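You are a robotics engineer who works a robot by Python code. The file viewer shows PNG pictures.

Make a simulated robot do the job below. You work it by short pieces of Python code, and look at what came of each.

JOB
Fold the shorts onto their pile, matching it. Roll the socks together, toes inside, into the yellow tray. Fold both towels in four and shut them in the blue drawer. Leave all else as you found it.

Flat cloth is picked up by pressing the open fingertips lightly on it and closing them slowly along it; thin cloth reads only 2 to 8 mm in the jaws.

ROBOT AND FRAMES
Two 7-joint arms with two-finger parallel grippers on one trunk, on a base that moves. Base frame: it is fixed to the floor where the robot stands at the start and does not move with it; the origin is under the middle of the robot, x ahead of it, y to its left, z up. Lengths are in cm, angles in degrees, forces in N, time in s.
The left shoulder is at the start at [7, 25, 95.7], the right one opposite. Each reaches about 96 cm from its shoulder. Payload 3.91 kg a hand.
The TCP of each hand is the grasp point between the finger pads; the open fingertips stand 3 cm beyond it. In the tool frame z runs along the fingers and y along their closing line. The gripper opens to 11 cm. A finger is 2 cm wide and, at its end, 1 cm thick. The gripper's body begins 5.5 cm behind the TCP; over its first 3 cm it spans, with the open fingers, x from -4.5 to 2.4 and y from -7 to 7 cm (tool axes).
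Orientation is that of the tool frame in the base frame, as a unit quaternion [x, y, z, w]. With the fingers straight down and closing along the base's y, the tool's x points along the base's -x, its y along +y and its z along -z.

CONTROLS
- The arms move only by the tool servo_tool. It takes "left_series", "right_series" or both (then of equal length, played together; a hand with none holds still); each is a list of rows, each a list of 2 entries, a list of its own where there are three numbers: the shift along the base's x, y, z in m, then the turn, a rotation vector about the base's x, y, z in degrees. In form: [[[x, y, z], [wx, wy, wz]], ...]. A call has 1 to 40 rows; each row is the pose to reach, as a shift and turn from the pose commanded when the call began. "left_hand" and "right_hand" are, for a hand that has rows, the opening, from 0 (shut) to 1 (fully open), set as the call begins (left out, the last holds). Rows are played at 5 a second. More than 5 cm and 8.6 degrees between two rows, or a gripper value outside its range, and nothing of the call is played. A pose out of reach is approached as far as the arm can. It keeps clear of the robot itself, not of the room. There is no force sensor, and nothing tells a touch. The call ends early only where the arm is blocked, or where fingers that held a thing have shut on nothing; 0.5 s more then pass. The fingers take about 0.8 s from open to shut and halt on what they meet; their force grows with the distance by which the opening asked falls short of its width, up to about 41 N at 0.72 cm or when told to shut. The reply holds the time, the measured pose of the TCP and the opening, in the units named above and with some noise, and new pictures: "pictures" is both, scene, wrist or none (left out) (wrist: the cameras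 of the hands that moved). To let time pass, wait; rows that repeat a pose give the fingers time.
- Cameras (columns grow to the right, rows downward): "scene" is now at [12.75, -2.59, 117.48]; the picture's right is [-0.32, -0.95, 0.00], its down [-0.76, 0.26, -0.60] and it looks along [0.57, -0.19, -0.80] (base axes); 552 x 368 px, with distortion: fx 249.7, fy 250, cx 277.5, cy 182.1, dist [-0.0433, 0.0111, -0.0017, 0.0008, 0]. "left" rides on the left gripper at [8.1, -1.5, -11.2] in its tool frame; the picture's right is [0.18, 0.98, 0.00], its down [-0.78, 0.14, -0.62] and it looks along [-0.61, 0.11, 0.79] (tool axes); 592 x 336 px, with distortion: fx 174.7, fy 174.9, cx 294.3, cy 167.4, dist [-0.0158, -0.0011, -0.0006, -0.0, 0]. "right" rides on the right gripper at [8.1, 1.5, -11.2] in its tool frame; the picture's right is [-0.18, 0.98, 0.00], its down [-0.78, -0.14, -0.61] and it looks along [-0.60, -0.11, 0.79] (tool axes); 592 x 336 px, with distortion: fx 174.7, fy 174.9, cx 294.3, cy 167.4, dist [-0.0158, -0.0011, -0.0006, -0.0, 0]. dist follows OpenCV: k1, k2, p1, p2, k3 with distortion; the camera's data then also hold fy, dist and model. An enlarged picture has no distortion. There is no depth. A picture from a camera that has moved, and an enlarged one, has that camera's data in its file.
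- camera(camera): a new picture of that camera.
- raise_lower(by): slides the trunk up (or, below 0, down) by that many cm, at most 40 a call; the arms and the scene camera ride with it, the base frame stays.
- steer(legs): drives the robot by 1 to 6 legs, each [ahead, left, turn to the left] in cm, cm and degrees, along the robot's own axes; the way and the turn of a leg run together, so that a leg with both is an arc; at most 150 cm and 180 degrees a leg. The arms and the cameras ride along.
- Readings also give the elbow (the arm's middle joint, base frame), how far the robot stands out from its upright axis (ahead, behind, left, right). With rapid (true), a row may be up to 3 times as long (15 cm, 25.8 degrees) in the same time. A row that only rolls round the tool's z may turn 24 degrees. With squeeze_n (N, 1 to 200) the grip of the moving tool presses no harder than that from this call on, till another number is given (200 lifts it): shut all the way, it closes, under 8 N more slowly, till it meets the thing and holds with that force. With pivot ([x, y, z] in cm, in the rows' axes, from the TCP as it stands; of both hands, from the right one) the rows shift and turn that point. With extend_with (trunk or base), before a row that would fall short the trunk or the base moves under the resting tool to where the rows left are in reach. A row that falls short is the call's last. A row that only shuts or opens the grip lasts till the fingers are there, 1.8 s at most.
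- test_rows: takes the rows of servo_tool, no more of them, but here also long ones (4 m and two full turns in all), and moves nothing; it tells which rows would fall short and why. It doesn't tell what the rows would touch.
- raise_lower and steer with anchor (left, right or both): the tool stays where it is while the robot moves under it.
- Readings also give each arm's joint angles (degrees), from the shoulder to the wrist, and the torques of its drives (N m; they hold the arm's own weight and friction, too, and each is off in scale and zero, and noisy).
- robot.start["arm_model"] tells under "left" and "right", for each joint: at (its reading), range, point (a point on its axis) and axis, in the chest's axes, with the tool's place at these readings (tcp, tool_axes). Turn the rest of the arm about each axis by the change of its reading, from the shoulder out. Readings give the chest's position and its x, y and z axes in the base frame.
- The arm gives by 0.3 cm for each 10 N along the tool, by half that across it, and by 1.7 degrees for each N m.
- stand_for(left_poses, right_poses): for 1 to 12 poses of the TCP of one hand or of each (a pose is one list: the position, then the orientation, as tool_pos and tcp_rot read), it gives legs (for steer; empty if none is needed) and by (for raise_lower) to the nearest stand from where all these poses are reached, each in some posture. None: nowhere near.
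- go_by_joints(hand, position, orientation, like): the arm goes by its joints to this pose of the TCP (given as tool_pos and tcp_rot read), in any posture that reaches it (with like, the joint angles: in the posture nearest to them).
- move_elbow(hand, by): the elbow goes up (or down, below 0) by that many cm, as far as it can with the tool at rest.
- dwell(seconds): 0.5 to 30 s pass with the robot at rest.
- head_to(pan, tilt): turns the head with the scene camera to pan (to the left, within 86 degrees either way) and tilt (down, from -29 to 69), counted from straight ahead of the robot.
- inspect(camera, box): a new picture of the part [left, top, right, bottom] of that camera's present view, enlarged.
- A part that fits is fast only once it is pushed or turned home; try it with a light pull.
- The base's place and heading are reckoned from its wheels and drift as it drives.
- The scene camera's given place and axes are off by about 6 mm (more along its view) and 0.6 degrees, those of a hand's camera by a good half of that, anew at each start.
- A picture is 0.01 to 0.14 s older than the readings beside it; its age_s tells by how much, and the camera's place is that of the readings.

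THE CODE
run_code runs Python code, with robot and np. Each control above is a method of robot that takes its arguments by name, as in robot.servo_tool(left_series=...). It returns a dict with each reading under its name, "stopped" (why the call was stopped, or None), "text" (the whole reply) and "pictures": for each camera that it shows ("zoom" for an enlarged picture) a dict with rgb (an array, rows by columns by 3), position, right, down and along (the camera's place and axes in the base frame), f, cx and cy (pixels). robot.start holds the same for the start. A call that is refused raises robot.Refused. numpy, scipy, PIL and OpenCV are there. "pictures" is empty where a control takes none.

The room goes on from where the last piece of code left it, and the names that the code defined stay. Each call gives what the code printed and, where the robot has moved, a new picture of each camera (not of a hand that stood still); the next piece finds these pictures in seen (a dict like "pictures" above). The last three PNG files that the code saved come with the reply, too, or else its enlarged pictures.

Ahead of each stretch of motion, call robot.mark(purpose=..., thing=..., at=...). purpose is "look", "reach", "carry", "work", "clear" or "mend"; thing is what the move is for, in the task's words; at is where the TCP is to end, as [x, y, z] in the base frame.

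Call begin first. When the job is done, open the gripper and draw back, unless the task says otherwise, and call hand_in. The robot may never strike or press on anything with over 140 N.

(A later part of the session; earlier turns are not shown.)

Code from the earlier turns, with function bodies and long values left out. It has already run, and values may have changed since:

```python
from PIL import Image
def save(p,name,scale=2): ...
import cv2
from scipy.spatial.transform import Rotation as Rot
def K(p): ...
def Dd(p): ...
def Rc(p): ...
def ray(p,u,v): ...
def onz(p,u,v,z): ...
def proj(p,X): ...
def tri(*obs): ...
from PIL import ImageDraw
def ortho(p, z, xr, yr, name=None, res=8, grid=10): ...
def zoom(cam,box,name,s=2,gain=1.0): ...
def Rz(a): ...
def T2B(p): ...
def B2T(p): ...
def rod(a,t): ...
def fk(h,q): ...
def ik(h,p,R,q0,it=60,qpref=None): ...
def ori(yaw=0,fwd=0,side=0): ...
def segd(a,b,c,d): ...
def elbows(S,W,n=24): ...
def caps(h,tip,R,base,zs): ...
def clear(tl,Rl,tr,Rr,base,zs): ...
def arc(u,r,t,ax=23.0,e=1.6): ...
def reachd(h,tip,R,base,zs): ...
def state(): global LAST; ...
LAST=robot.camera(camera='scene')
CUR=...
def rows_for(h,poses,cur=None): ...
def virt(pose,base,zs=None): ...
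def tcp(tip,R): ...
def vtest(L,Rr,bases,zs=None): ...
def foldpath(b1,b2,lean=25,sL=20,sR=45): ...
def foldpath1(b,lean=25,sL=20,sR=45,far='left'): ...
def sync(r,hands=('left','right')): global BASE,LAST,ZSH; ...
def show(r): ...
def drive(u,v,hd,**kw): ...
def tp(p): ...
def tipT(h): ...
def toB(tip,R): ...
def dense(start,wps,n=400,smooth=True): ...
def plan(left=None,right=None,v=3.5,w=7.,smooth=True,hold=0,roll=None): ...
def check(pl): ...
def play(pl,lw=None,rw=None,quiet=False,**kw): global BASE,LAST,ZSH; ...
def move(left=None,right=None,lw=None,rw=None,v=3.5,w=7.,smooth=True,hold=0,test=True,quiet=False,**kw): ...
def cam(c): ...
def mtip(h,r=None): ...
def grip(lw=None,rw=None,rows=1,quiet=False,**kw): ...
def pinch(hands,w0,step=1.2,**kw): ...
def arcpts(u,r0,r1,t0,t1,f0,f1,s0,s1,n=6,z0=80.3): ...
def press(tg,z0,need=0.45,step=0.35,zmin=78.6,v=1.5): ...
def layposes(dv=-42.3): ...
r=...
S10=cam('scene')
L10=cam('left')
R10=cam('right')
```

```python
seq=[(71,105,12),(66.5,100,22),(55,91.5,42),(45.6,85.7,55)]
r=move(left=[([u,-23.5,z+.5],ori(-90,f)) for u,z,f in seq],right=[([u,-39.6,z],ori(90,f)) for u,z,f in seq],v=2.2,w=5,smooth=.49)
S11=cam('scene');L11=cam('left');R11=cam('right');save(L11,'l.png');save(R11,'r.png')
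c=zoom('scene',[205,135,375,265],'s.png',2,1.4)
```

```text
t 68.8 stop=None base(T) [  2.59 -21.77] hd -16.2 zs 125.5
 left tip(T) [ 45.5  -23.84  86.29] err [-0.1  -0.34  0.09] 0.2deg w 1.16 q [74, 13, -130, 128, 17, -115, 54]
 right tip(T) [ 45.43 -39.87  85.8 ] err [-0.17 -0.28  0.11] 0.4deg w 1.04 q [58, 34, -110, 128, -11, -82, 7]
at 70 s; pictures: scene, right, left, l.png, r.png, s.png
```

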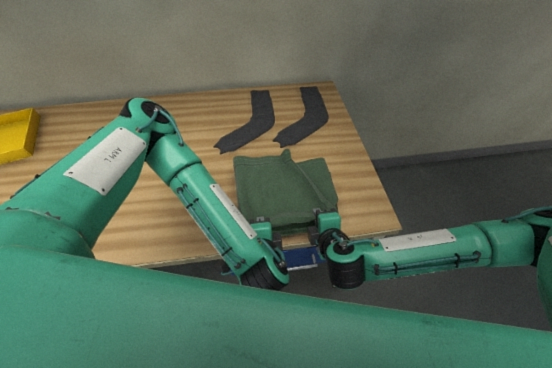

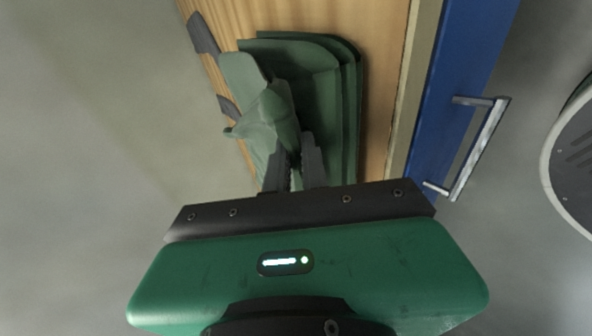

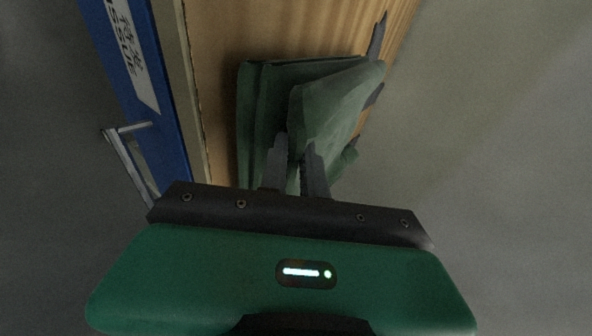

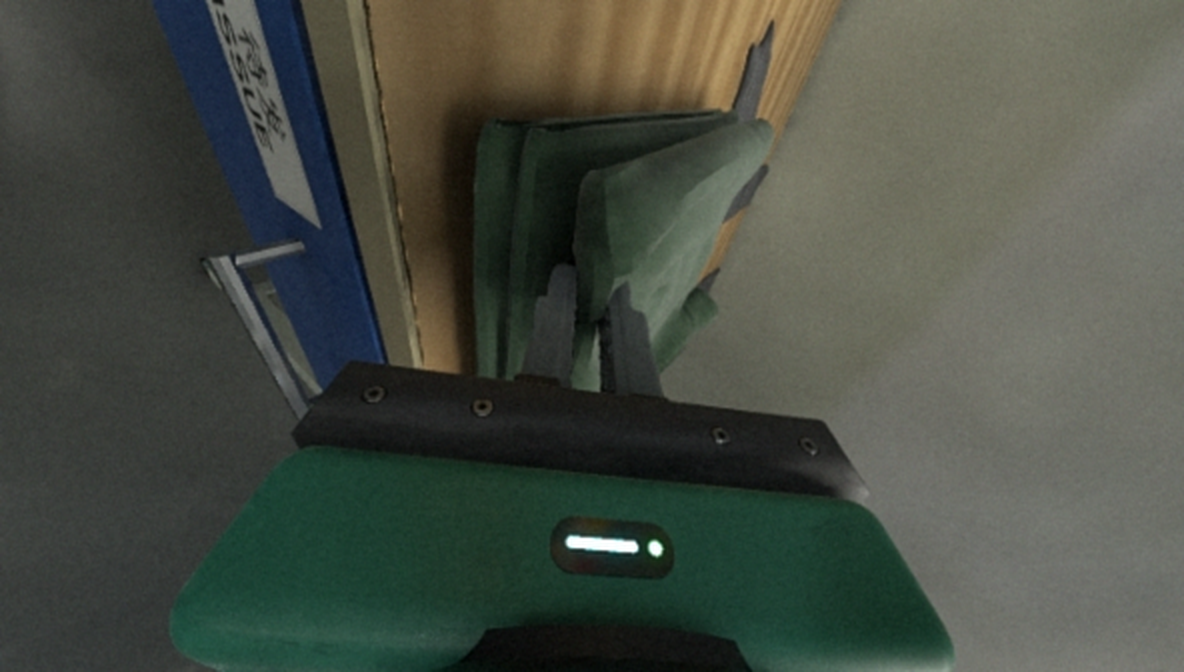

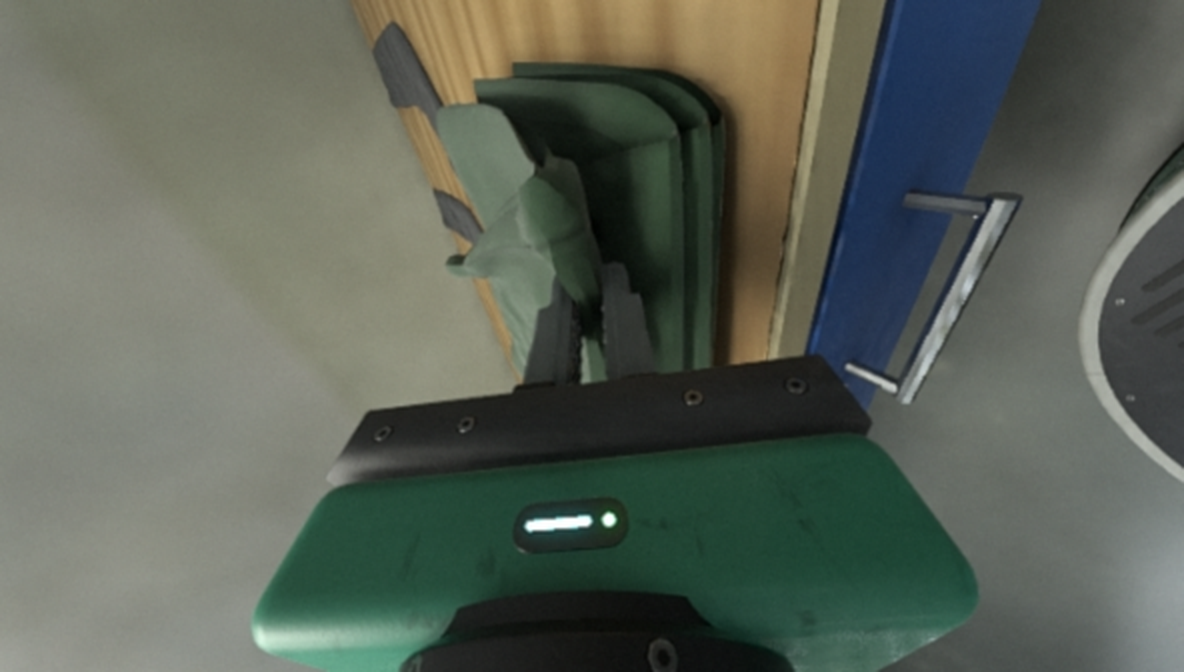

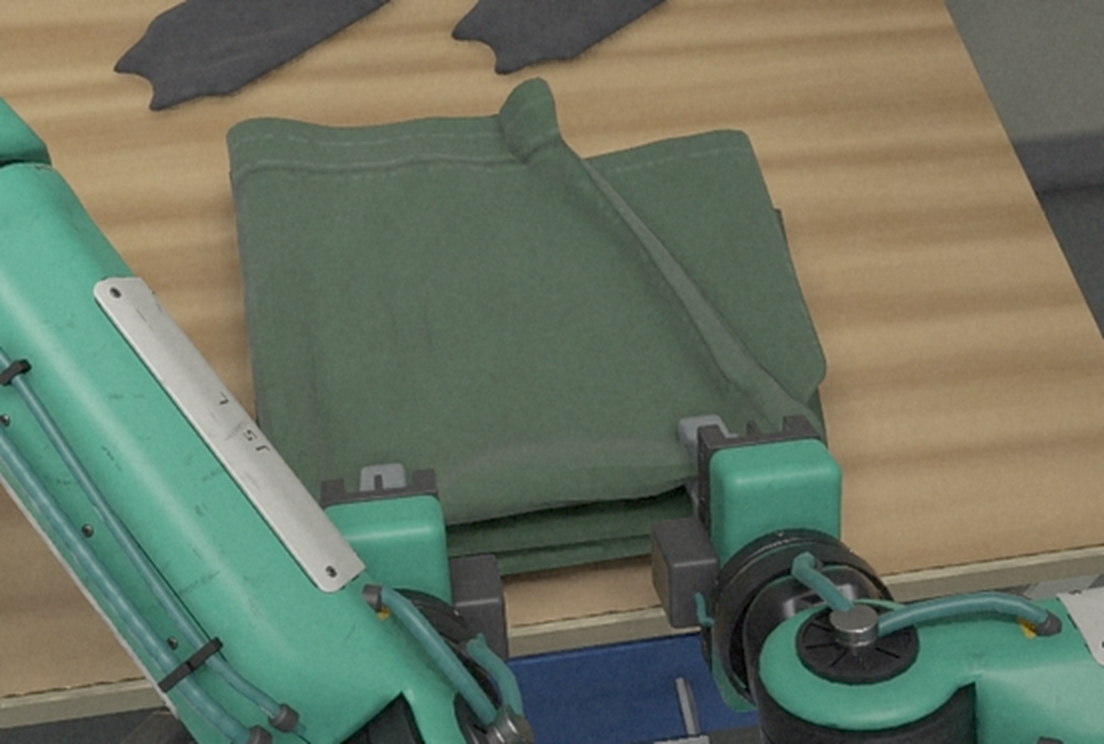

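```python
Z=tp(c)
ortho(Z,84.3,(35,80),(-60,-10),'o1.png',res=16,grid=5);
print(tri((Z,230/2,125/2),(L11,772/2,128/2)),tri((Z,747/2,132/2),(R11,440/2,108/2)))
```

```text
(array([ 68.09, -17.5 ,  87.18]), [0.52, 0.52]) (array([ 66.07, -47.35,  83.86]), [0.02, 0.02])
at 70 s; pictures: o1.png
```

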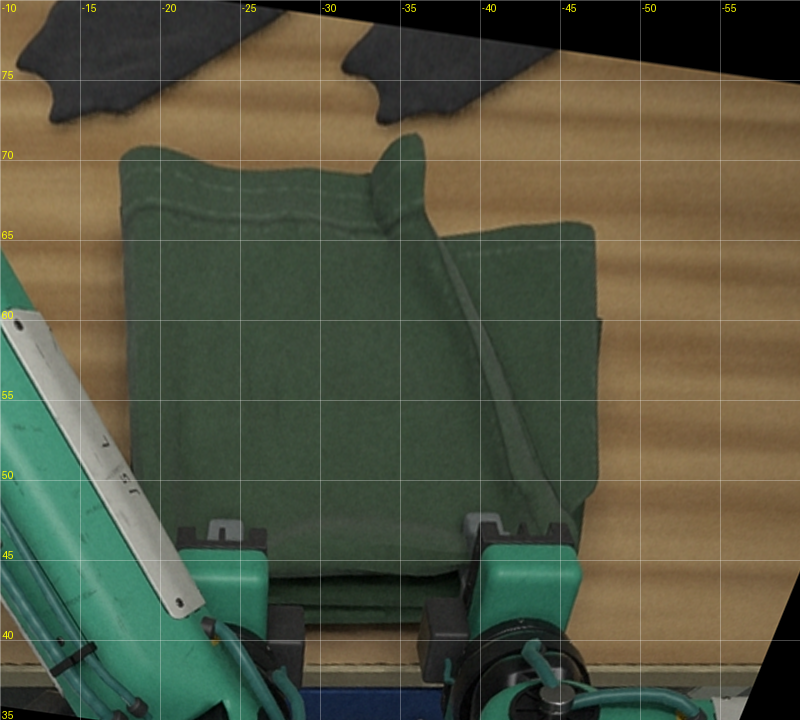

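```python
pl=plan(left=[([44.9,-23.5,86.0],ori(-90,55))],right=[([44.9,-39.6,85.5],ori(90,55))]);print(check(pl))
L=[([39.5,-23.3,86.2],ori(-90,50)),([39.5,-20,97],ori(-70,25))];Rr=[([39.5,-39.8,85.7],ori(90,50)),([39.5,-44,97],ori(70,25))]
print(check(plan(left=L,right=Rr)))
L=[([39.5,-23.3,86.2],ori(-90,42)),([41,-17,98],ori(-60,15))];Rr=[([39.5,-39.8,85.7],ori(90,42)),([41,-46,98],ori(60,15))]
print(check(plan(left=L,right=Rr)))
```

```text
every row is in reach
left hand would fall short: row 7, 8 (row 7: joint 4 at its end (1 is at the shoulder); short by 2.4 cm and 6.0 degrees; the last pose is in reach with the trunk moved by 5.0 cm; with extend_with the robot looks for a place from which the rows are in reach)
left hand would fall short: row 7, 8, 9 (row 7: joint 4 at its end (1 is at the shoulder); short by 1.7 cm and 5.0 degrees; the last pose is in reach with the trunk moved by 5.0 cm; with extend_with the robot looks for a place from which the rows are in reach)
at 72 s; pictures: scene
```

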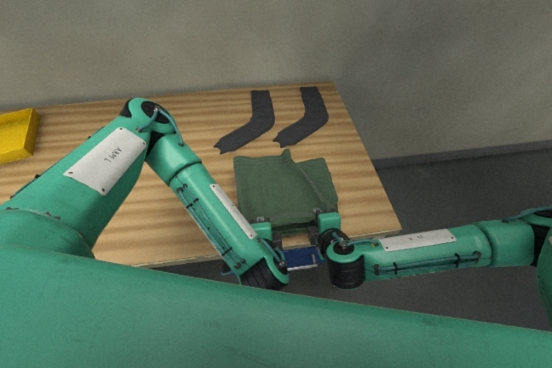

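```python
L=[([39.0,-23.3,86.4],ori(-90,42)),([41,-22,93],ori(-80,20)),([54,-18,101],ori(-55,8))];Rr=[([39.0,-39.8,85.9],ori(90,42)),([41,-42,92.5],ori(80,20)),([54,-48,101],ori(70,8))]
t=check(plan(left=L,right=Rr,smooth=.25));print(t)
if 'short' not in t:
    r=move(left=[([44.9,-23.5,86.0],ori(-90,55))],right=[([44.9,-39.6,85.5],ori(90,55))],test=False)
    robot.mark(purpose="clear",thing="shorts",at=list(T2B([54,-18,104])))
    r=grip(lw=3.2,rw=3.2,squeeze_n=200)
    r=move(left=L,right=Rr,smooth=.25,v=2.5)
    c=zoom('scene',[205,135,375,265],'s.png',2,1.4);L12=cam('left');R12=cam('right');save(L12,'l.png');save(R12,'r.png')
```

```text
every row is in reach
t 74.6 stop=None base(T) [  2.59 -21.77] hd -16.2 zs 125.4
 left tip(T) [ 44.78 -23.76  86.09] err [-0.12 -0.27  0.09] 0.3deg w 1.16 q [75, 11, -132, 128, 19, -116, 57]
 right tip(T) [ 44.75 -39.84  85.55] err [-0.15 -0.25  0.05] 0.4deg w 1.04 q [57, 34, -111, 128, -12, -82, 7]
t 75.9 stop=None base(T) [  2.58 -21.77] hd -16.2 zs 125.4
 left tip(T) [ 44.78 -23.59  86.12] err [-0.12 -0.09  0.12] 0.2deg w 3.16 q [75, 11, -132, 129, 19, -115, 57]
 right tip(T) [ 44.8  -39.65  85.58] err [-0.11 -0.06  0.07] 0.4deg w 3.16 q [57, 34, -111, 128, -13, -82, 7]
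t 79.7 stop=None base(T) [  2.59 -21.77] hd -16.2 zs 125.5
 left tip(T) [ 53.96 -18.   101.1 ] err [-0.04 -0.    0.1 ] 0.2deg w 3.16 q [87, 47, -91, 126, 78, -89, 40]
 right tip(T) [ 53.94 -48.05 101.08] err [-0.07 -0.05  0.08] 0.2deg w 3.16 q [80, 35, -81, 109, 76, -91, -14]
at 80 s; pictures: scene, right, left, s.png, l.png, r.png
```

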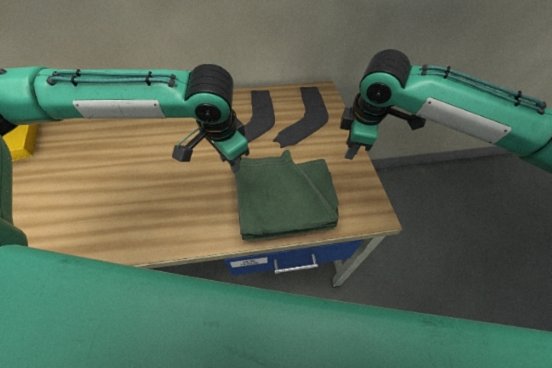

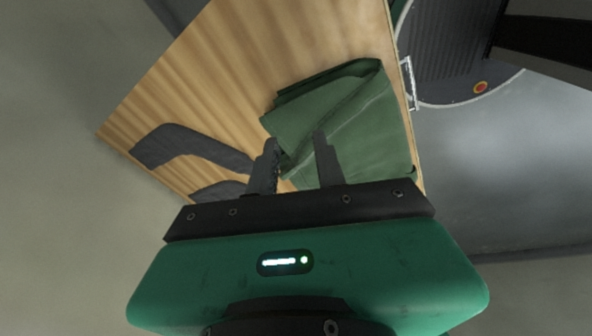

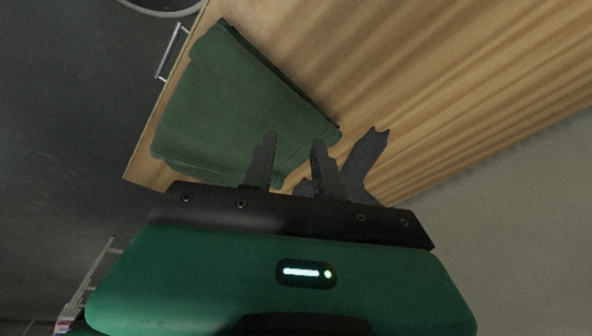

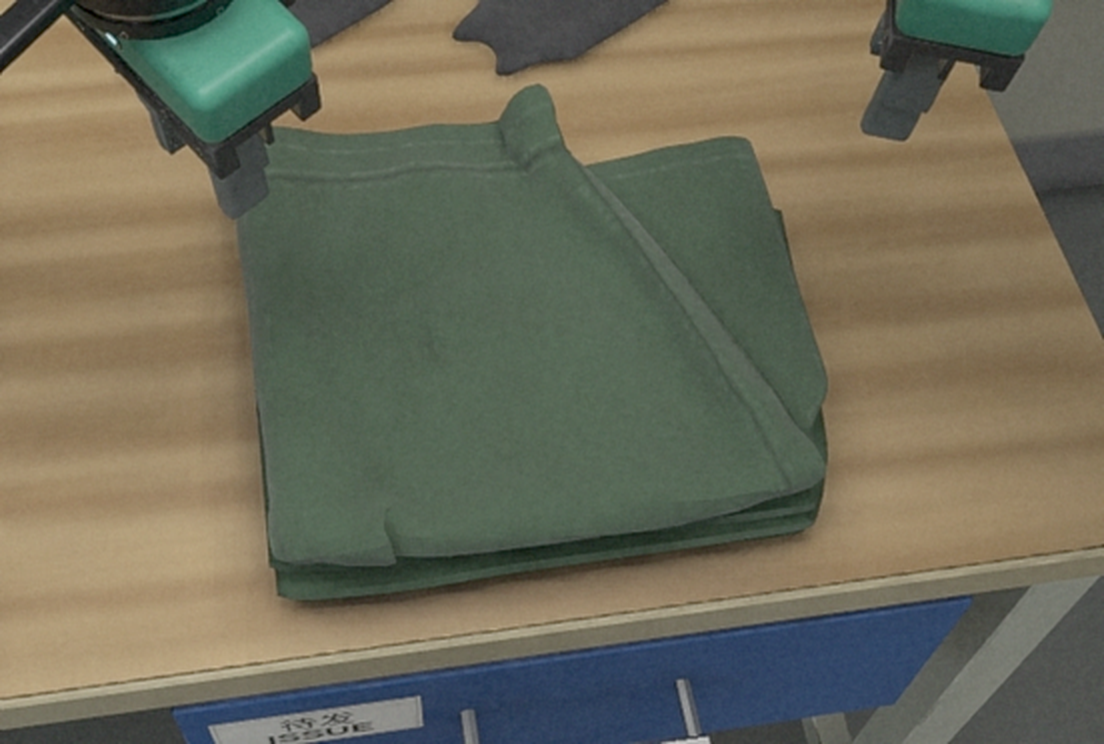

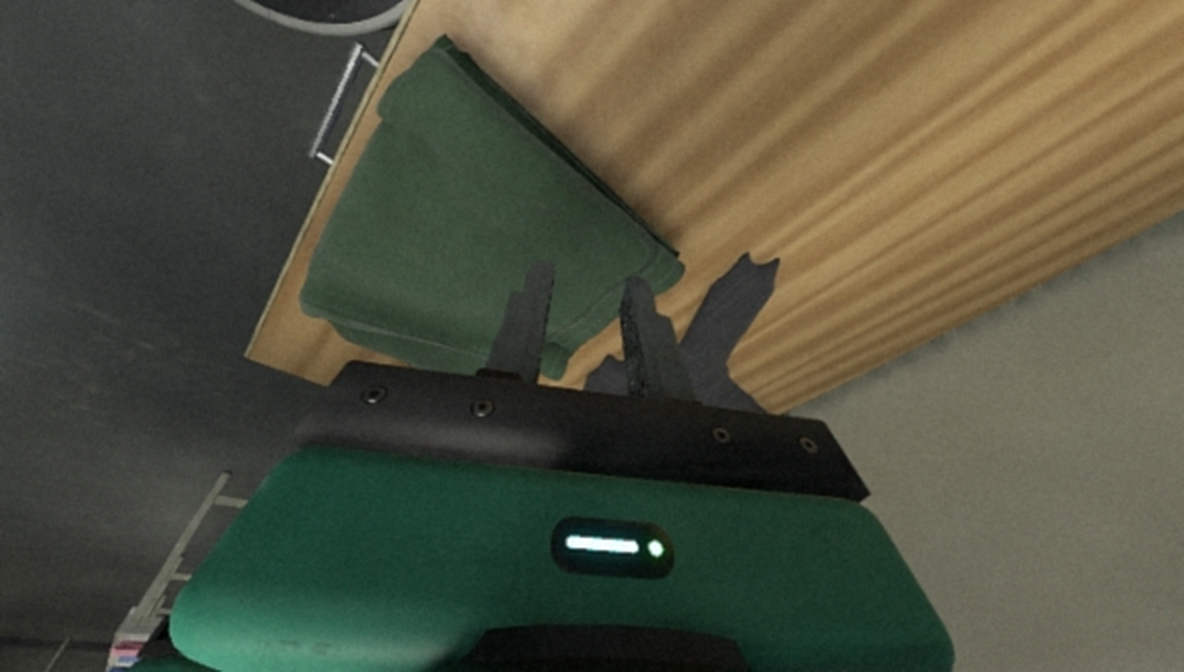

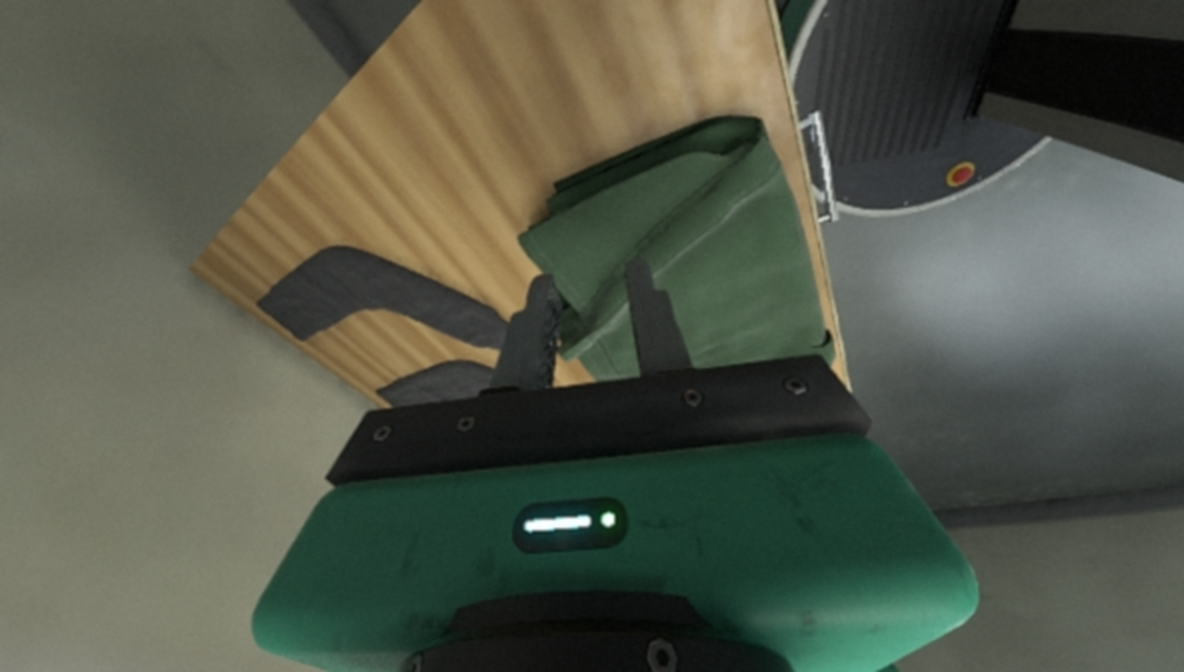

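```python
Z=tp(c)
print('pleat top',tri((Z,540/2,87/2),(L12,562/2,377/2),(R12,568/2,357/2)))
print('fold NR',tri((Z,826/2,470/2),(R12,768/2,140/2),(L12,302/2,305/2)),'NL',tri((Z,275/2,560/2),(L12,443/2,48/2)))
d=zoom('scene',[262,140,322,180],'s.png',2,1.6);a=zoom('left',[240,105,360,200],'l.png',1.7,1.7);b=zoom('right',[245,50,405,190],'r.png',1.7,1.5)
```

```text
pleat top (array([ 67.1 , -34.58,  88.59]), [0.55, 0.89, 0.84])
fold NR (array([ 43.38, -45.11,  85.6 ]), [0.22, 0.42, 0.31]) NL (array([ 43.15, -18.46,  84.48]), [0.21, 0.21])
at 80 s; pictures: s.png, l.png, r.png
```

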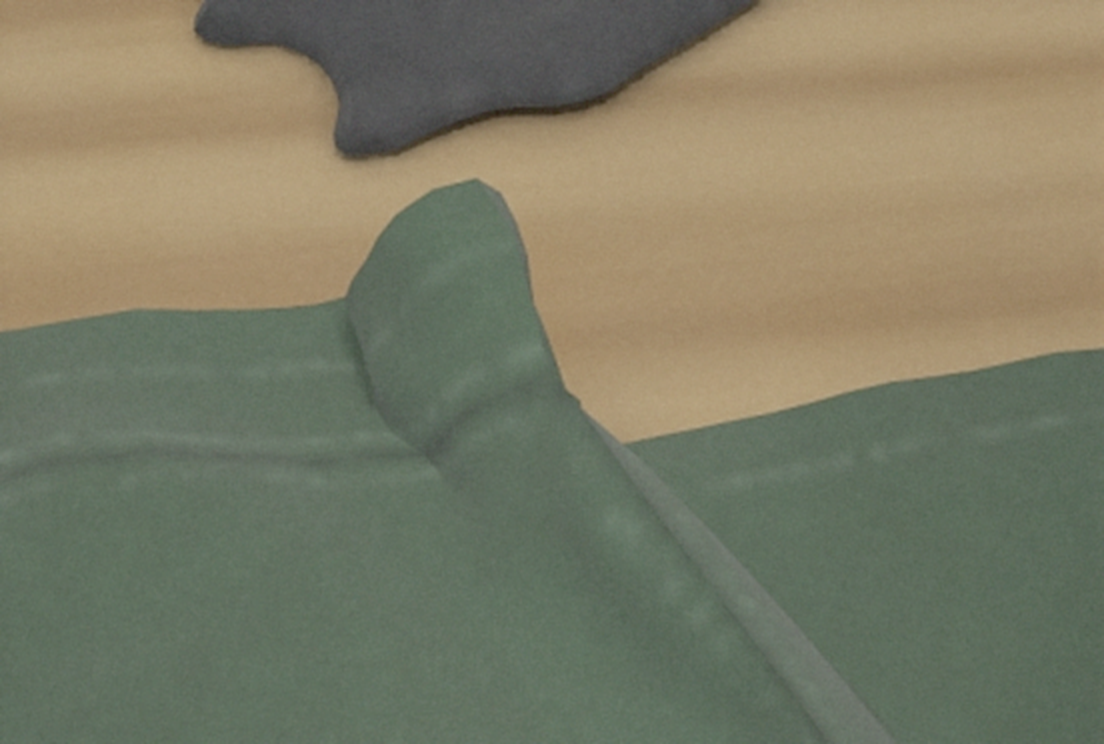

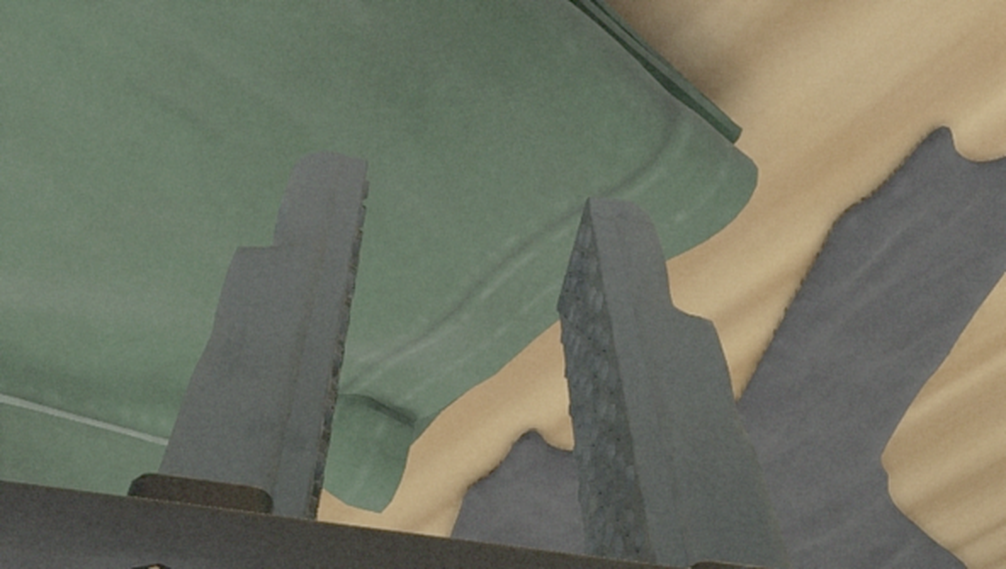

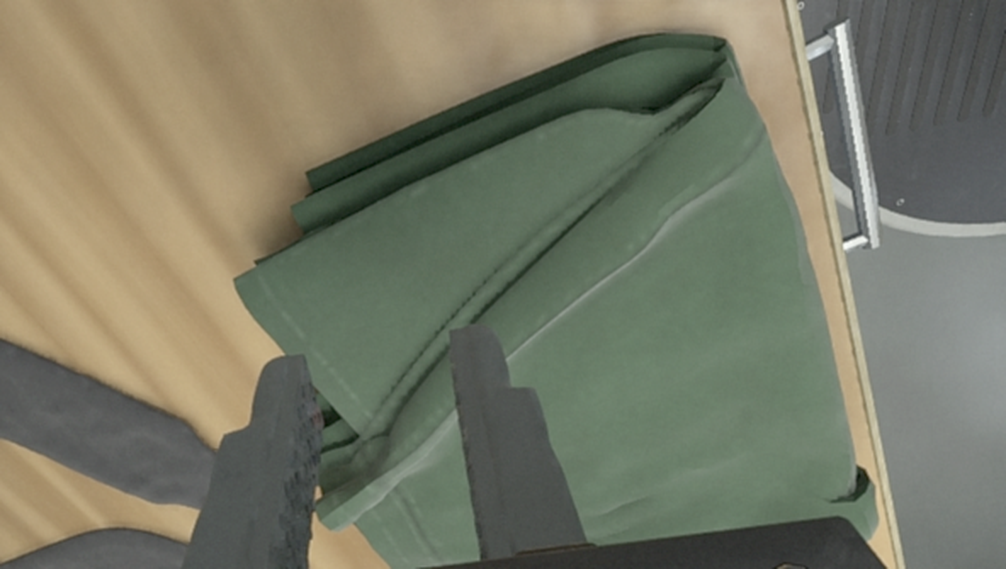

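```python
robot.mark(purpose="work",thing="shorts (smooth the waist corner)",at=list(T2B([63.2,-37,87])))
r=move(right=[([61,-34,94],ori(100)),([62.3,-30.5,85.6],ori(110)),([63.2,-37.0,85.2],ori(110))],rw=6,v=3,smooth=.2)
d=zoom('right',[180,60,420,196],'r0.png',1.5,1.4)
r=press({'right':(63.2,-37.0,ori(110))},{'right':84.0},need=0.3,step=0.4,zmin=83.0)
d=zoom('right',[180,60,420,196],'r1.png',1.5,1.4)
r=move(right=[([63.4,-37.6,89],ori(108)),([70,-48,102],ori(80))],v=3.5)
d=zoom('scene',[225,135,355,250],'s.png',2,1.5)
```

```text
t 83.0 stop=None base(T) [  2.58 -21.77] hd -16.2 zs 125.4
 left tip(T) [ 53.92 -17.91 101.09] err [-0.09  0.1   0.09] 0.2deg w 3.16 q [87, 47, -91, 126, 78, -89, 40]
 right tip(T) [ 63.07 -37.04  85.3 ] err [-0.12 -0.04  0.1 ] 0.2deg w 5.96 q [73, 10, -91, 74, 75, -81, -61]
right cmd 84.00 at 84.33 lag 0.33 [25.83, 0.25, 6.95, 1.29]
t 85.9 stop=None base(T) [  2.58 -21.77] hd -16.2 zs 125.5
 left tip(T) [ 53.92 -17.94 101.09] err [-0.09  0.06  0.09] 0.2deg w 3.16 q [87, 47, -91, 126, 78, -89, 40]
 right tip(T) [ 69.98 -48.14 102.11] err [-0.02 -0.14  0.11] 0.2deg w 5.96 q [85, 15, -82, 65, 83, -94, -47]
at 86 s; pictures: scene, right, r0.png, r1.png, s.png
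```

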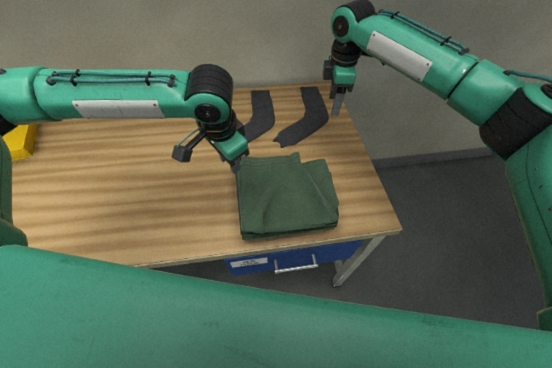

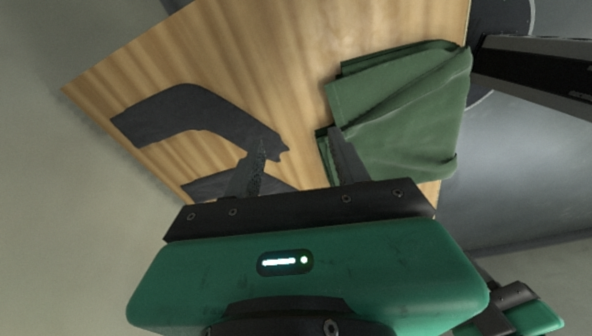

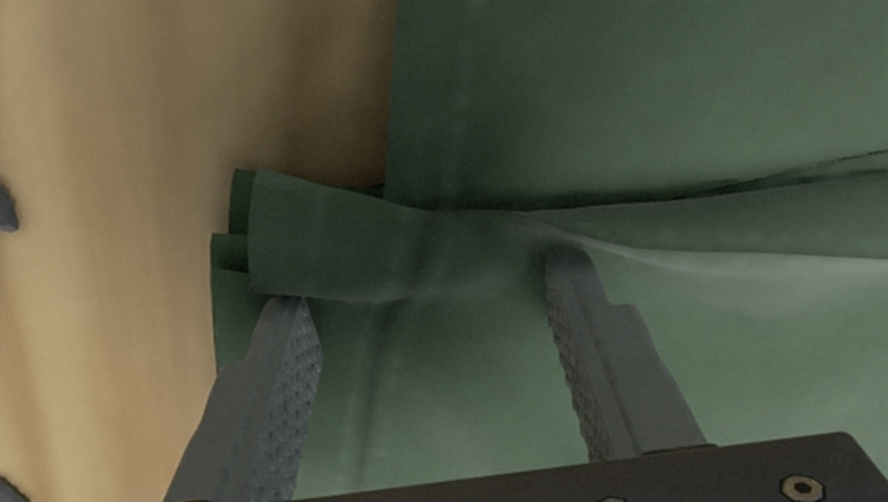

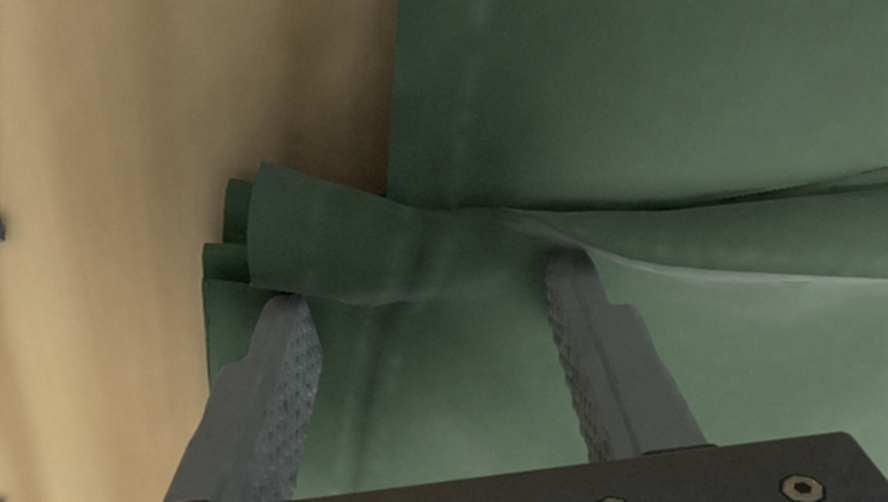

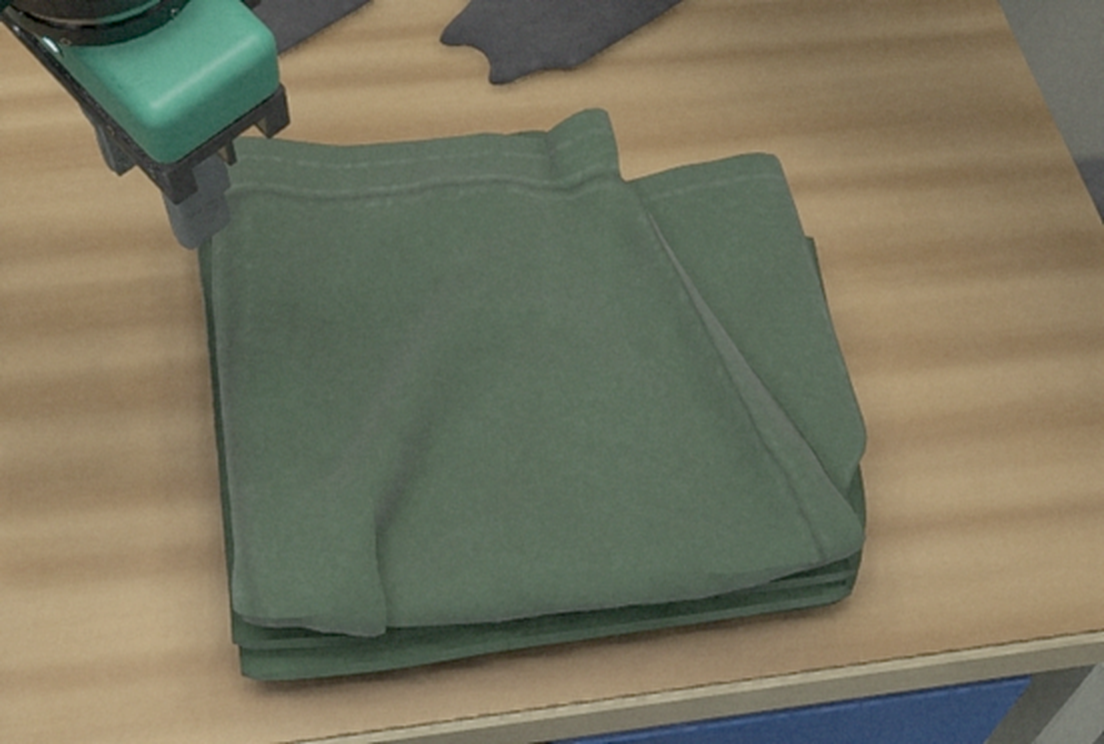

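```python
import re
def axis_ori(d,phi):
    """tool z along d; phi=0: tool x as near to 'up' as can be; phi: roll about d"""
    d=np.array(d,float);d/=np.linalg.norm(d);x=np.array([0,0,1.])-d[2]*d;x/=np.linalg.norm(x)
    return Rot.from_rotvec(d*np.radians(phi))*Rot.from_matrix(np.c_[x,np.cross(d,x),d])
def firstshort(t):
    m=re.search(r'fall short: row (\d+)',t); return int(m.group(1)) if m else None
def rolltest(tip,d,base,zs,sgn,phi0=0,n=24,st=22.5):
    L=[tcp(tip,axis_ori(d,phi0))]+[tcp(tip,axis_ori(d,phi0+sgn*st*k)) for k in range(1,n+1)]
    Rr=[tcp([base[0]+45,base[1]-45,zs-15],ori(0))]*len(L)
    t=vtest(L,Rr,[base]*len(L),zs); k=firstshort(t)
    return (phi0+sgn*st*(n if k is None else k-2)),t[:140]
base=(0,0,0);zs=125.5
S=np.array([7,25,zs])
for beta,az,dz in ((0,20,-10),(30,25,-10),(60,40,-15),(30,25,-20)):
    d=np.array([np.sin(np.radians(beta)),-np.cos(np.radians(beta)),0])
    rr=np.sqrt(40.05**2-dz**2);E=S+[rr*np.cos(np.radians(az)),rr*np.sin(np.radians(az)),dz];tip=E+d*(37.05+22)
    print(beta,az,dz,tip)
    for sg in (1,-1): print('   ',rolltest(tip,d,base,zs,sg))
```

```text
0 20 -10 [ 43.44 -20.79 115.5 ]
    (540.0, 'every row is in reach')
    (-540.0, 'every row is in reach')
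30 25 -10 [ 71.67  -9.75 115.5 ]
    (540.0, 'every row is in reach')
    (-540.0, 'every row is in reach')
60 40 -15 [ 86.59  19.34 110.5 ]
    (337.5, 'left hand would fall short: row 17, 18, 25 (row 17: joint 3, 7 at its end (1 is at the shoulder); short by 0.2 cm and 6.0 degrees; another p')
    (-540.0, 'every row is in reach')
30 25 -20 [ 67.97 -11.47 105.5 ]
    (540.0, 'every row is in reach')
    (-540.0, 'every row is in reach')
at 86 s; pictures: scene
```

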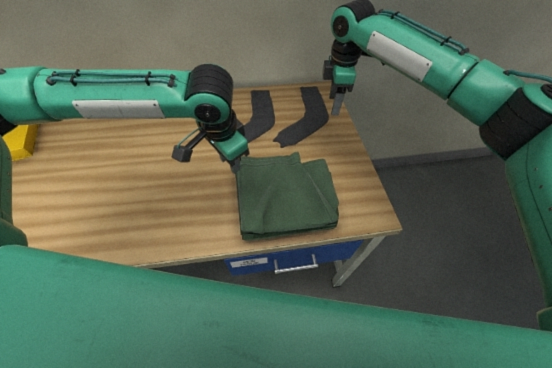

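```python
p0,r0=CUR['left']; zt=r0.apply([0,0,1])
for sg in (1,-1):
    rows=[[[0,0,0],list(map(float,zt*sg*22.5*k))] for k in range(1,25)]
    print('unwrapped',sg,robot.test_rows(left_series=rows)['text'][:330])
    rows=[[[0,0,0],list(map(float,Rot.from_rotvec(zt*sg*22.5*k,degrees=True).as_rotvec(degrees=True)))] for k in range(1,25)]
    print('wrapped',sg,robot.test_rows(left_series=rows)['text'][:330])
```

```text
Traceback (most recent call last):
  File "code42", line 4, in <module>
    print('unwrapped',sg,robot.test_rows(left_series=rows)['text'][:330])
                         ~~~~~~~~~~~~~~~^^^^^^^^^^^^^^^^^^
Refused: -401.058567840336 is not a number from -400 to 400
at 86 s; pictures: none, as the robot has not moved
```

```python
for sg in (1,-1):
    rows=[[[0,0,0],list(map(float,zt*sg*22.5*k))] for k in range(1,18)]
    print('unwrapped',sg,robot.test_rows(left_series=rows)['text'][:400])
    rows=[[[0,0,0],list(map(float,Rot.from_rotvec(zt*sg*22.5*k,degrees=True).as_rotvec(degrees=True)))] for k in range(1,25)]
    print('wrapped',sg,robot.test_rows(left_series=rows)['text'][:400])
```

```text
unwrapped 1 left hand would fall short: row 10, 11, 12, 13, 14, 15, 16, 17 (row 10: joint 7 at its end (1 is at the shoulder); short by 0.0 cm and 10.0 degrees; another posture of the arm reaches the last pose; with extend_with the robot looks for a place from which the rows are in reach)
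wrapped 1 left hand would fall short: row 8, 9, 10 (row 8: joint 6, 7 at its end (1 is at the shoulder); short by 0.1 cm and 38.0 degrees; another posture of the arm reaches the last pose; with extend_with the robot looks for a place from which the rows are in reach)
unwrapped -1 left hand would fall short: row 7, 8, 9, 10, 11, 12, 13, 14, 15 (row 7: joint 6, 7 at its end (1 is at the shoulder); short by 0.2 cm and 15.0 degrees; another posture of the arm reaches the last pose; with extend_with the robot looks for a place from which the rows are in reach)
wrapped -1 left hand would fall short: row 7, 8, 23, 24 (row 7: joint 6, 7 at its end (1 is at the shoulder); short by 0.2 cm and 15.0 degrees; another posture of the arm reaches the last pose; with extend_with the robot looks for a place from which the rows are in reach)
at 86 s; pictures: scene
```

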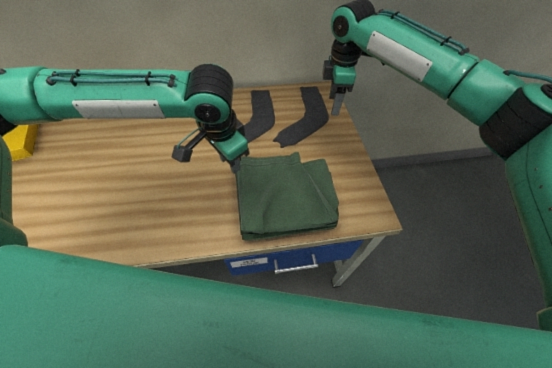

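```python
def rows_for(h,poses,cur=None):
    p0,r0=(cur or CUR)[h]; out=[]; prev=np.zeros(3)
    for p,R in poses:
        w=(R*r0.inv()).as_rotvec(degrees=True); n=np.linalg.norm(w)
        ax=w/n if n>1e-3 else (prev/np.linalg.norm(prev) if np.linalg.norm(prev)>0 else np.array([0,0,1.]))
        w=min((w+k*360*ax for k in (-1,0,1)),key=lambda c:np.linalg.norm(c-prev)); prev=w
        out.append([list(map(float,(np.array(p)-p0)/100)),list(map(float,w))])
    return out
for beta,az,dz in ((0,20,-10),(30,25,-10),(30,25,-20),(30,45,-20),(60,40,-15)):
    d=np.array([np.sin(np.radians(beta)),-np.cos(np.radians(beta)),0])
    rr=np.sqrt(40.05**2-dz**2);E=S+[rr*np.cos(np.radians(az)),rr*np.sin(np.radians(az)),dz];tip=E+d*(37.05+22)
    print(beta,az,dz,tip)
    for sg in (1,-1):
        try: print('   ',rolltest(tip,d,base,zs,sg,n=18))
        except Exception as e: print('   ',sg,e)
```

```text
0 20 -10 [ 43.44 -20.79 115.5 ]
    (405.0, 'every row is in reach')
    (-67.5, 'left hand would fall short: row 5, 6, 7, 8, 9, 10, 11, 12, 13, 14, 19 (row 5: joint 5, 7 at its end (1 is at the shoulder); short by 0.2 cm ')
30 25 -10 [ 71.67  -9.75 115.5 ]
    (405.0, 'every row is in reach')
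    (-67.5, 'left hand would fall short: row 5, 6, 7, 8, 9, 10, 11, 12, 13, 14, 15, 19 (row 5: joint 5, 7 at its end (1 is at the shoulder); short by 0.1')
30 25 -20 [ 67.97 -11.47 105.5 ]
    (405.0, 'every row is in reach')
    (-90.0, 'left hand would fall short: row 6, 7, 8, 9, 10, 11, 12, 13, 14, 15, 16 (row 6: joint 5, 7 at its end (1 is at the shoulder); short by 0.1 cm')
30 45 -20 [ 61.06  -1.6  105.5 ]
    (405.0, 'every row is in reach')
    (-90.0, 'left hand would fall short: row 6, 7, 8, 9, 10, 11, 12, 13, 14, 15 (row 6: joint 5, 7 at its end (1 is at the shoulder); short by 0.1 cm and')
60 40 -15 [ 86.59  19.34 110.5 ]
    (157.5, 'left hand would fall short: row 9, 10, 11, 12, 13, 14, 15, 16, 17 (row 9: joint 3, 7 at its end (1 is at the shoulder); short by 0.2 cm and ')
    (-405.0, 'every row is in reach')
at 86 s; pictures: scene
```

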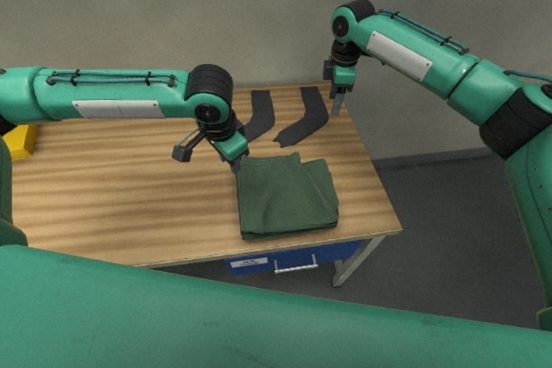

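```python
zf=robot.inspect(camera='left',box=[200,110,400,215])['pictures']['zoom']
p,R=np.array(LAST['left_tool_pos']),Rot.from_quat(LAST['left_tcp_rot'])
q=dict(zf); q['position']=R.inv().apply(np.array(zf['position'])-p)
for k in ('right','down','along'): q[k]=R.inv().apply(zf[k])
res=50; ys=np.arange(-7,7,1/res); zs_=np.arange(4,-7,-1/res); Zg,Yg=np.meshgrid(zs_,ys,indexing='ij')
uv=proj(q,np.c_[np.full(Zg.size,1.0),Yg.ravel(),Zg.ravel()]).reshape(len(zs_),len(ys),2).astype(np.float32)
im=Image.fromarray((255*(cv2.remap(zf['rgb'],uv[...,0],uv[...,1],cv2.INTER_CUBIC)/255.)**.7).astype(np.uint8));d=ImageDraw.Draw(im,'RGBA')
for z in range(-6,4): d.line([(0,(4-z)*res),(im.width,(4-z)*res)],fill=(255,255,255,70)); d.text((2,(4-z)*res),str(z))
for y in range(-6,7): d.line([((y+7)*res,0),((y+7)*res,im.height)],fill=(255,255,255,70)); d.text(((y+7)*res,2),str(y))
im.save('f.png')
S13=tp(robot.inspect(camera='scene',box=[205,70,355,160])['pictures']['zoom']);R13=cam('right')
ortho(S13,79.9,(70,118),(-62,-5),'o1.png',res=16,grid=5);ortho(R13,79.9,(70,118),(-62,-5),'o2.png',res=16,grid=5);
```

```text
at 86 s; pictures: f.png, o1.png, o2.png
```

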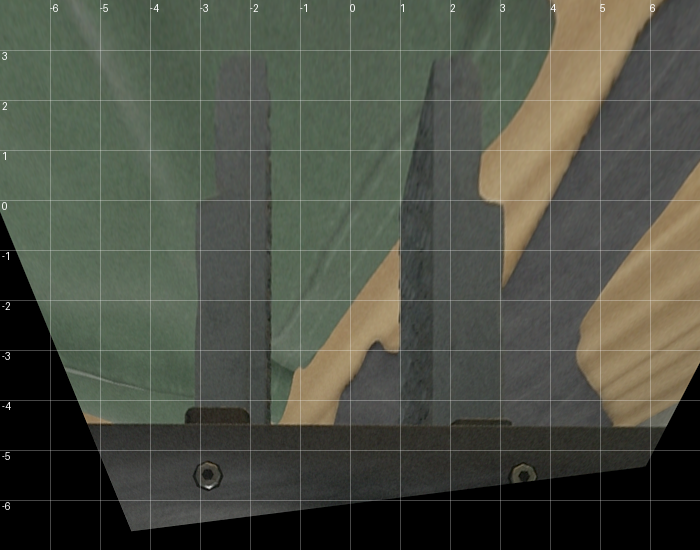

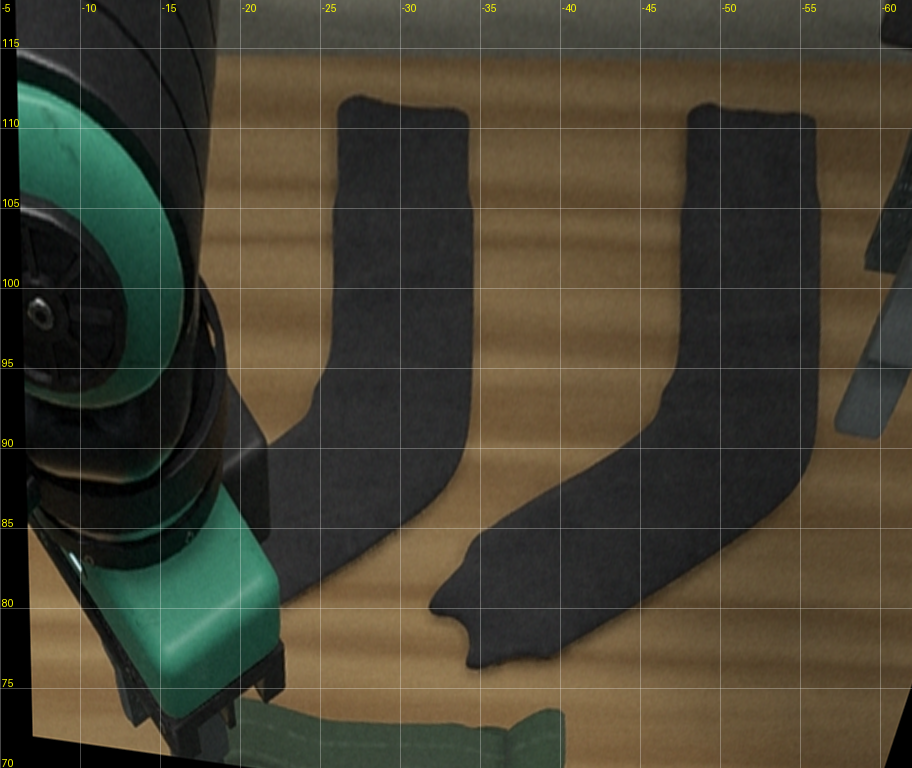

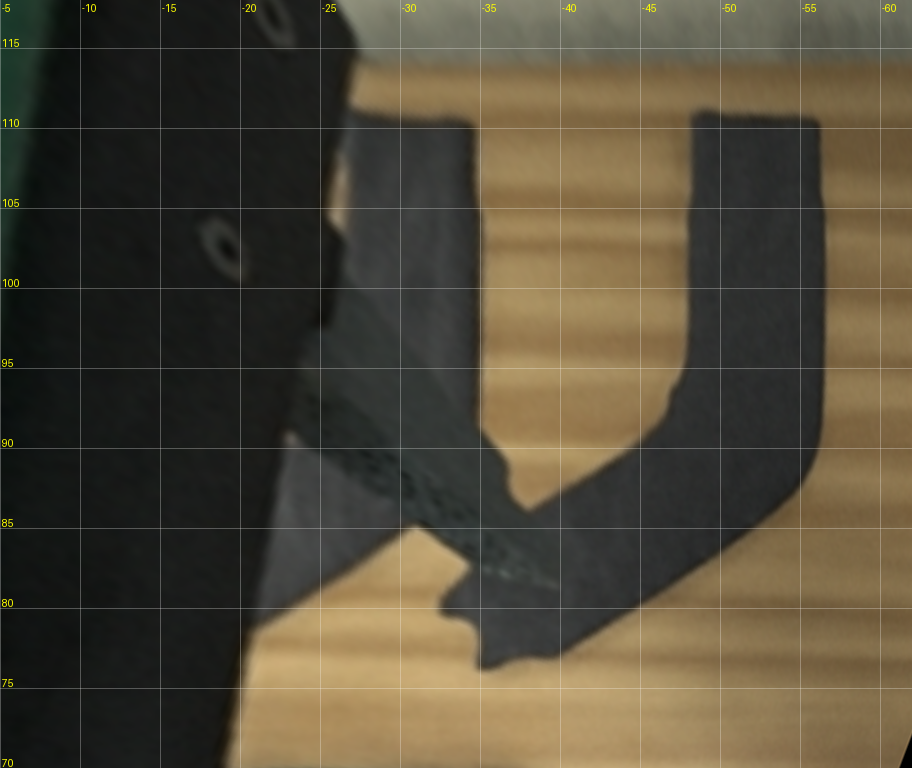

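```python
def sockposes():
    L=[tcp([80.6,-37.6,88],ori(-58.7)),tcp([80.6,-37.6,80.3],ori(-58.7)),tcp([80.6,-27,90],ori(-58.7)),tcp([80.6,-16,80.6],ori(-58.7))]
    Rr=[tcp([107.3,-51.5,88],ori(90)),tcp([107.3,-51.5,79.8],ori(90)),tcp([107.3,-40,90],ori(90)),tcp([107.3,-29.5,80],ori(90))]
    return L,Rr
for b in ((27,-26,0),(30,-26,0),(27,-26,8),(30,-26,8),(27,-28,14)):
    for zs in (None,119):
        print(b,zs,vtest(*sockposes(),[b]*4,zs)[:170])
```

```text
(27, -26, 0) None right hand would fall short: row 4 (row 4: joint 4 at its end (1 is at the shoulder); short by 6.7 cm and 0.0 degrees; the last pose is in reach with the trunk moved by -
(27, -26, 0) 119 right hand would fall short: row 4 (row 4: the arm is stretched; short by 2.1 cm and 0.0 degrees; the last pose is in reach with the trunk moved by -5.0 cm; with extend_w
(30, -26, 0) None every row is in reach
(30, -26, 0) 119 every row is in reach
(27, -26, 8) None every row is in reach
(27, -26, 8) 119 every row is in reach
(30, -26, 8) None every row is in reach
(30, -26, 8) 119 every row is in reach
(27, -28, 14) None every row is in reach
(27, -28, 14) 119 every row is in reach
at 86 s; pictures: scene
```

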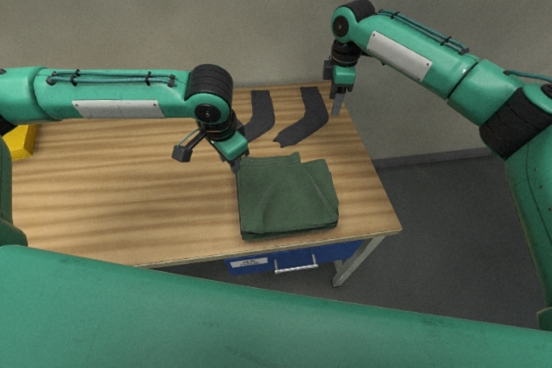

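```python
print('wall foot',onz(S10,752/2,337/2,0),onz(S10,1028/2,307/2,0))
print('leg foot',onz(S10,673/2,573/2,0))
print('estop',tri((R10,946/2,236/2),(R12,961/2,174/2)))
print('handle',tri((S10,552/2,546/2),(L11,203/2,260/2),(R11,906/2,403/2)),tri((S10,636/2,535/2),(R11,1021/2,197/2)))
```

```text
wall foot [ 118.07 -113.53    0.  ] [ 116.73 -230.61    0.  ]
leg foot [ 41.29 -61.41   0.  ]
estop (array([-1.72,  1.74, 25.65]), [0.02, 0.02])
handle (array([ 35.56, -26.7 ,  69.57]), [0.05, 0.26, 0.31]) (array([ 35.49, -39.92,  68.56]), [0.18, 0.18])
at 86 s; pictures: none, as the robot has not moved
```

```python
robot.mark(purpose="reach",thing="socks (right sock, toe and cuff)",at=list(T2B([106.5,-51.5,83])))
r=drive(28,-24,8)
r=robot.head_to(pan=-12,tilt=50); sync(r)
S14=cam('scene');L14=cam('left');R14=cam('right');save(S14,'s.png')
ortho(S14,79.9,(70,118),(-62,-5),'o1.png',res=16,grid=5);ortho(L14,79.9,(70,118),(-62,-5),'o2.png',res=16,grid=5);
```

```text
t 88.7 stop=None base(T) [ 28.   -23.73] hd 9.0 zs 125.5
 left tip(T) [ 72.86   1.2  101.08] err [0. 0. 0.] 0.0deg w 3.16 q [87, 47, -91, 126, 78, -89, 40]
 right tip(T) [100.11 -19.43 102.12] err [0. 0. 0.] 0.0deg w 5.96 q [85, 15, -82, 65, 83, -94, -46]
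at 90 s; pictures: scene, right, left, s.png, o1.png, o2.png
```

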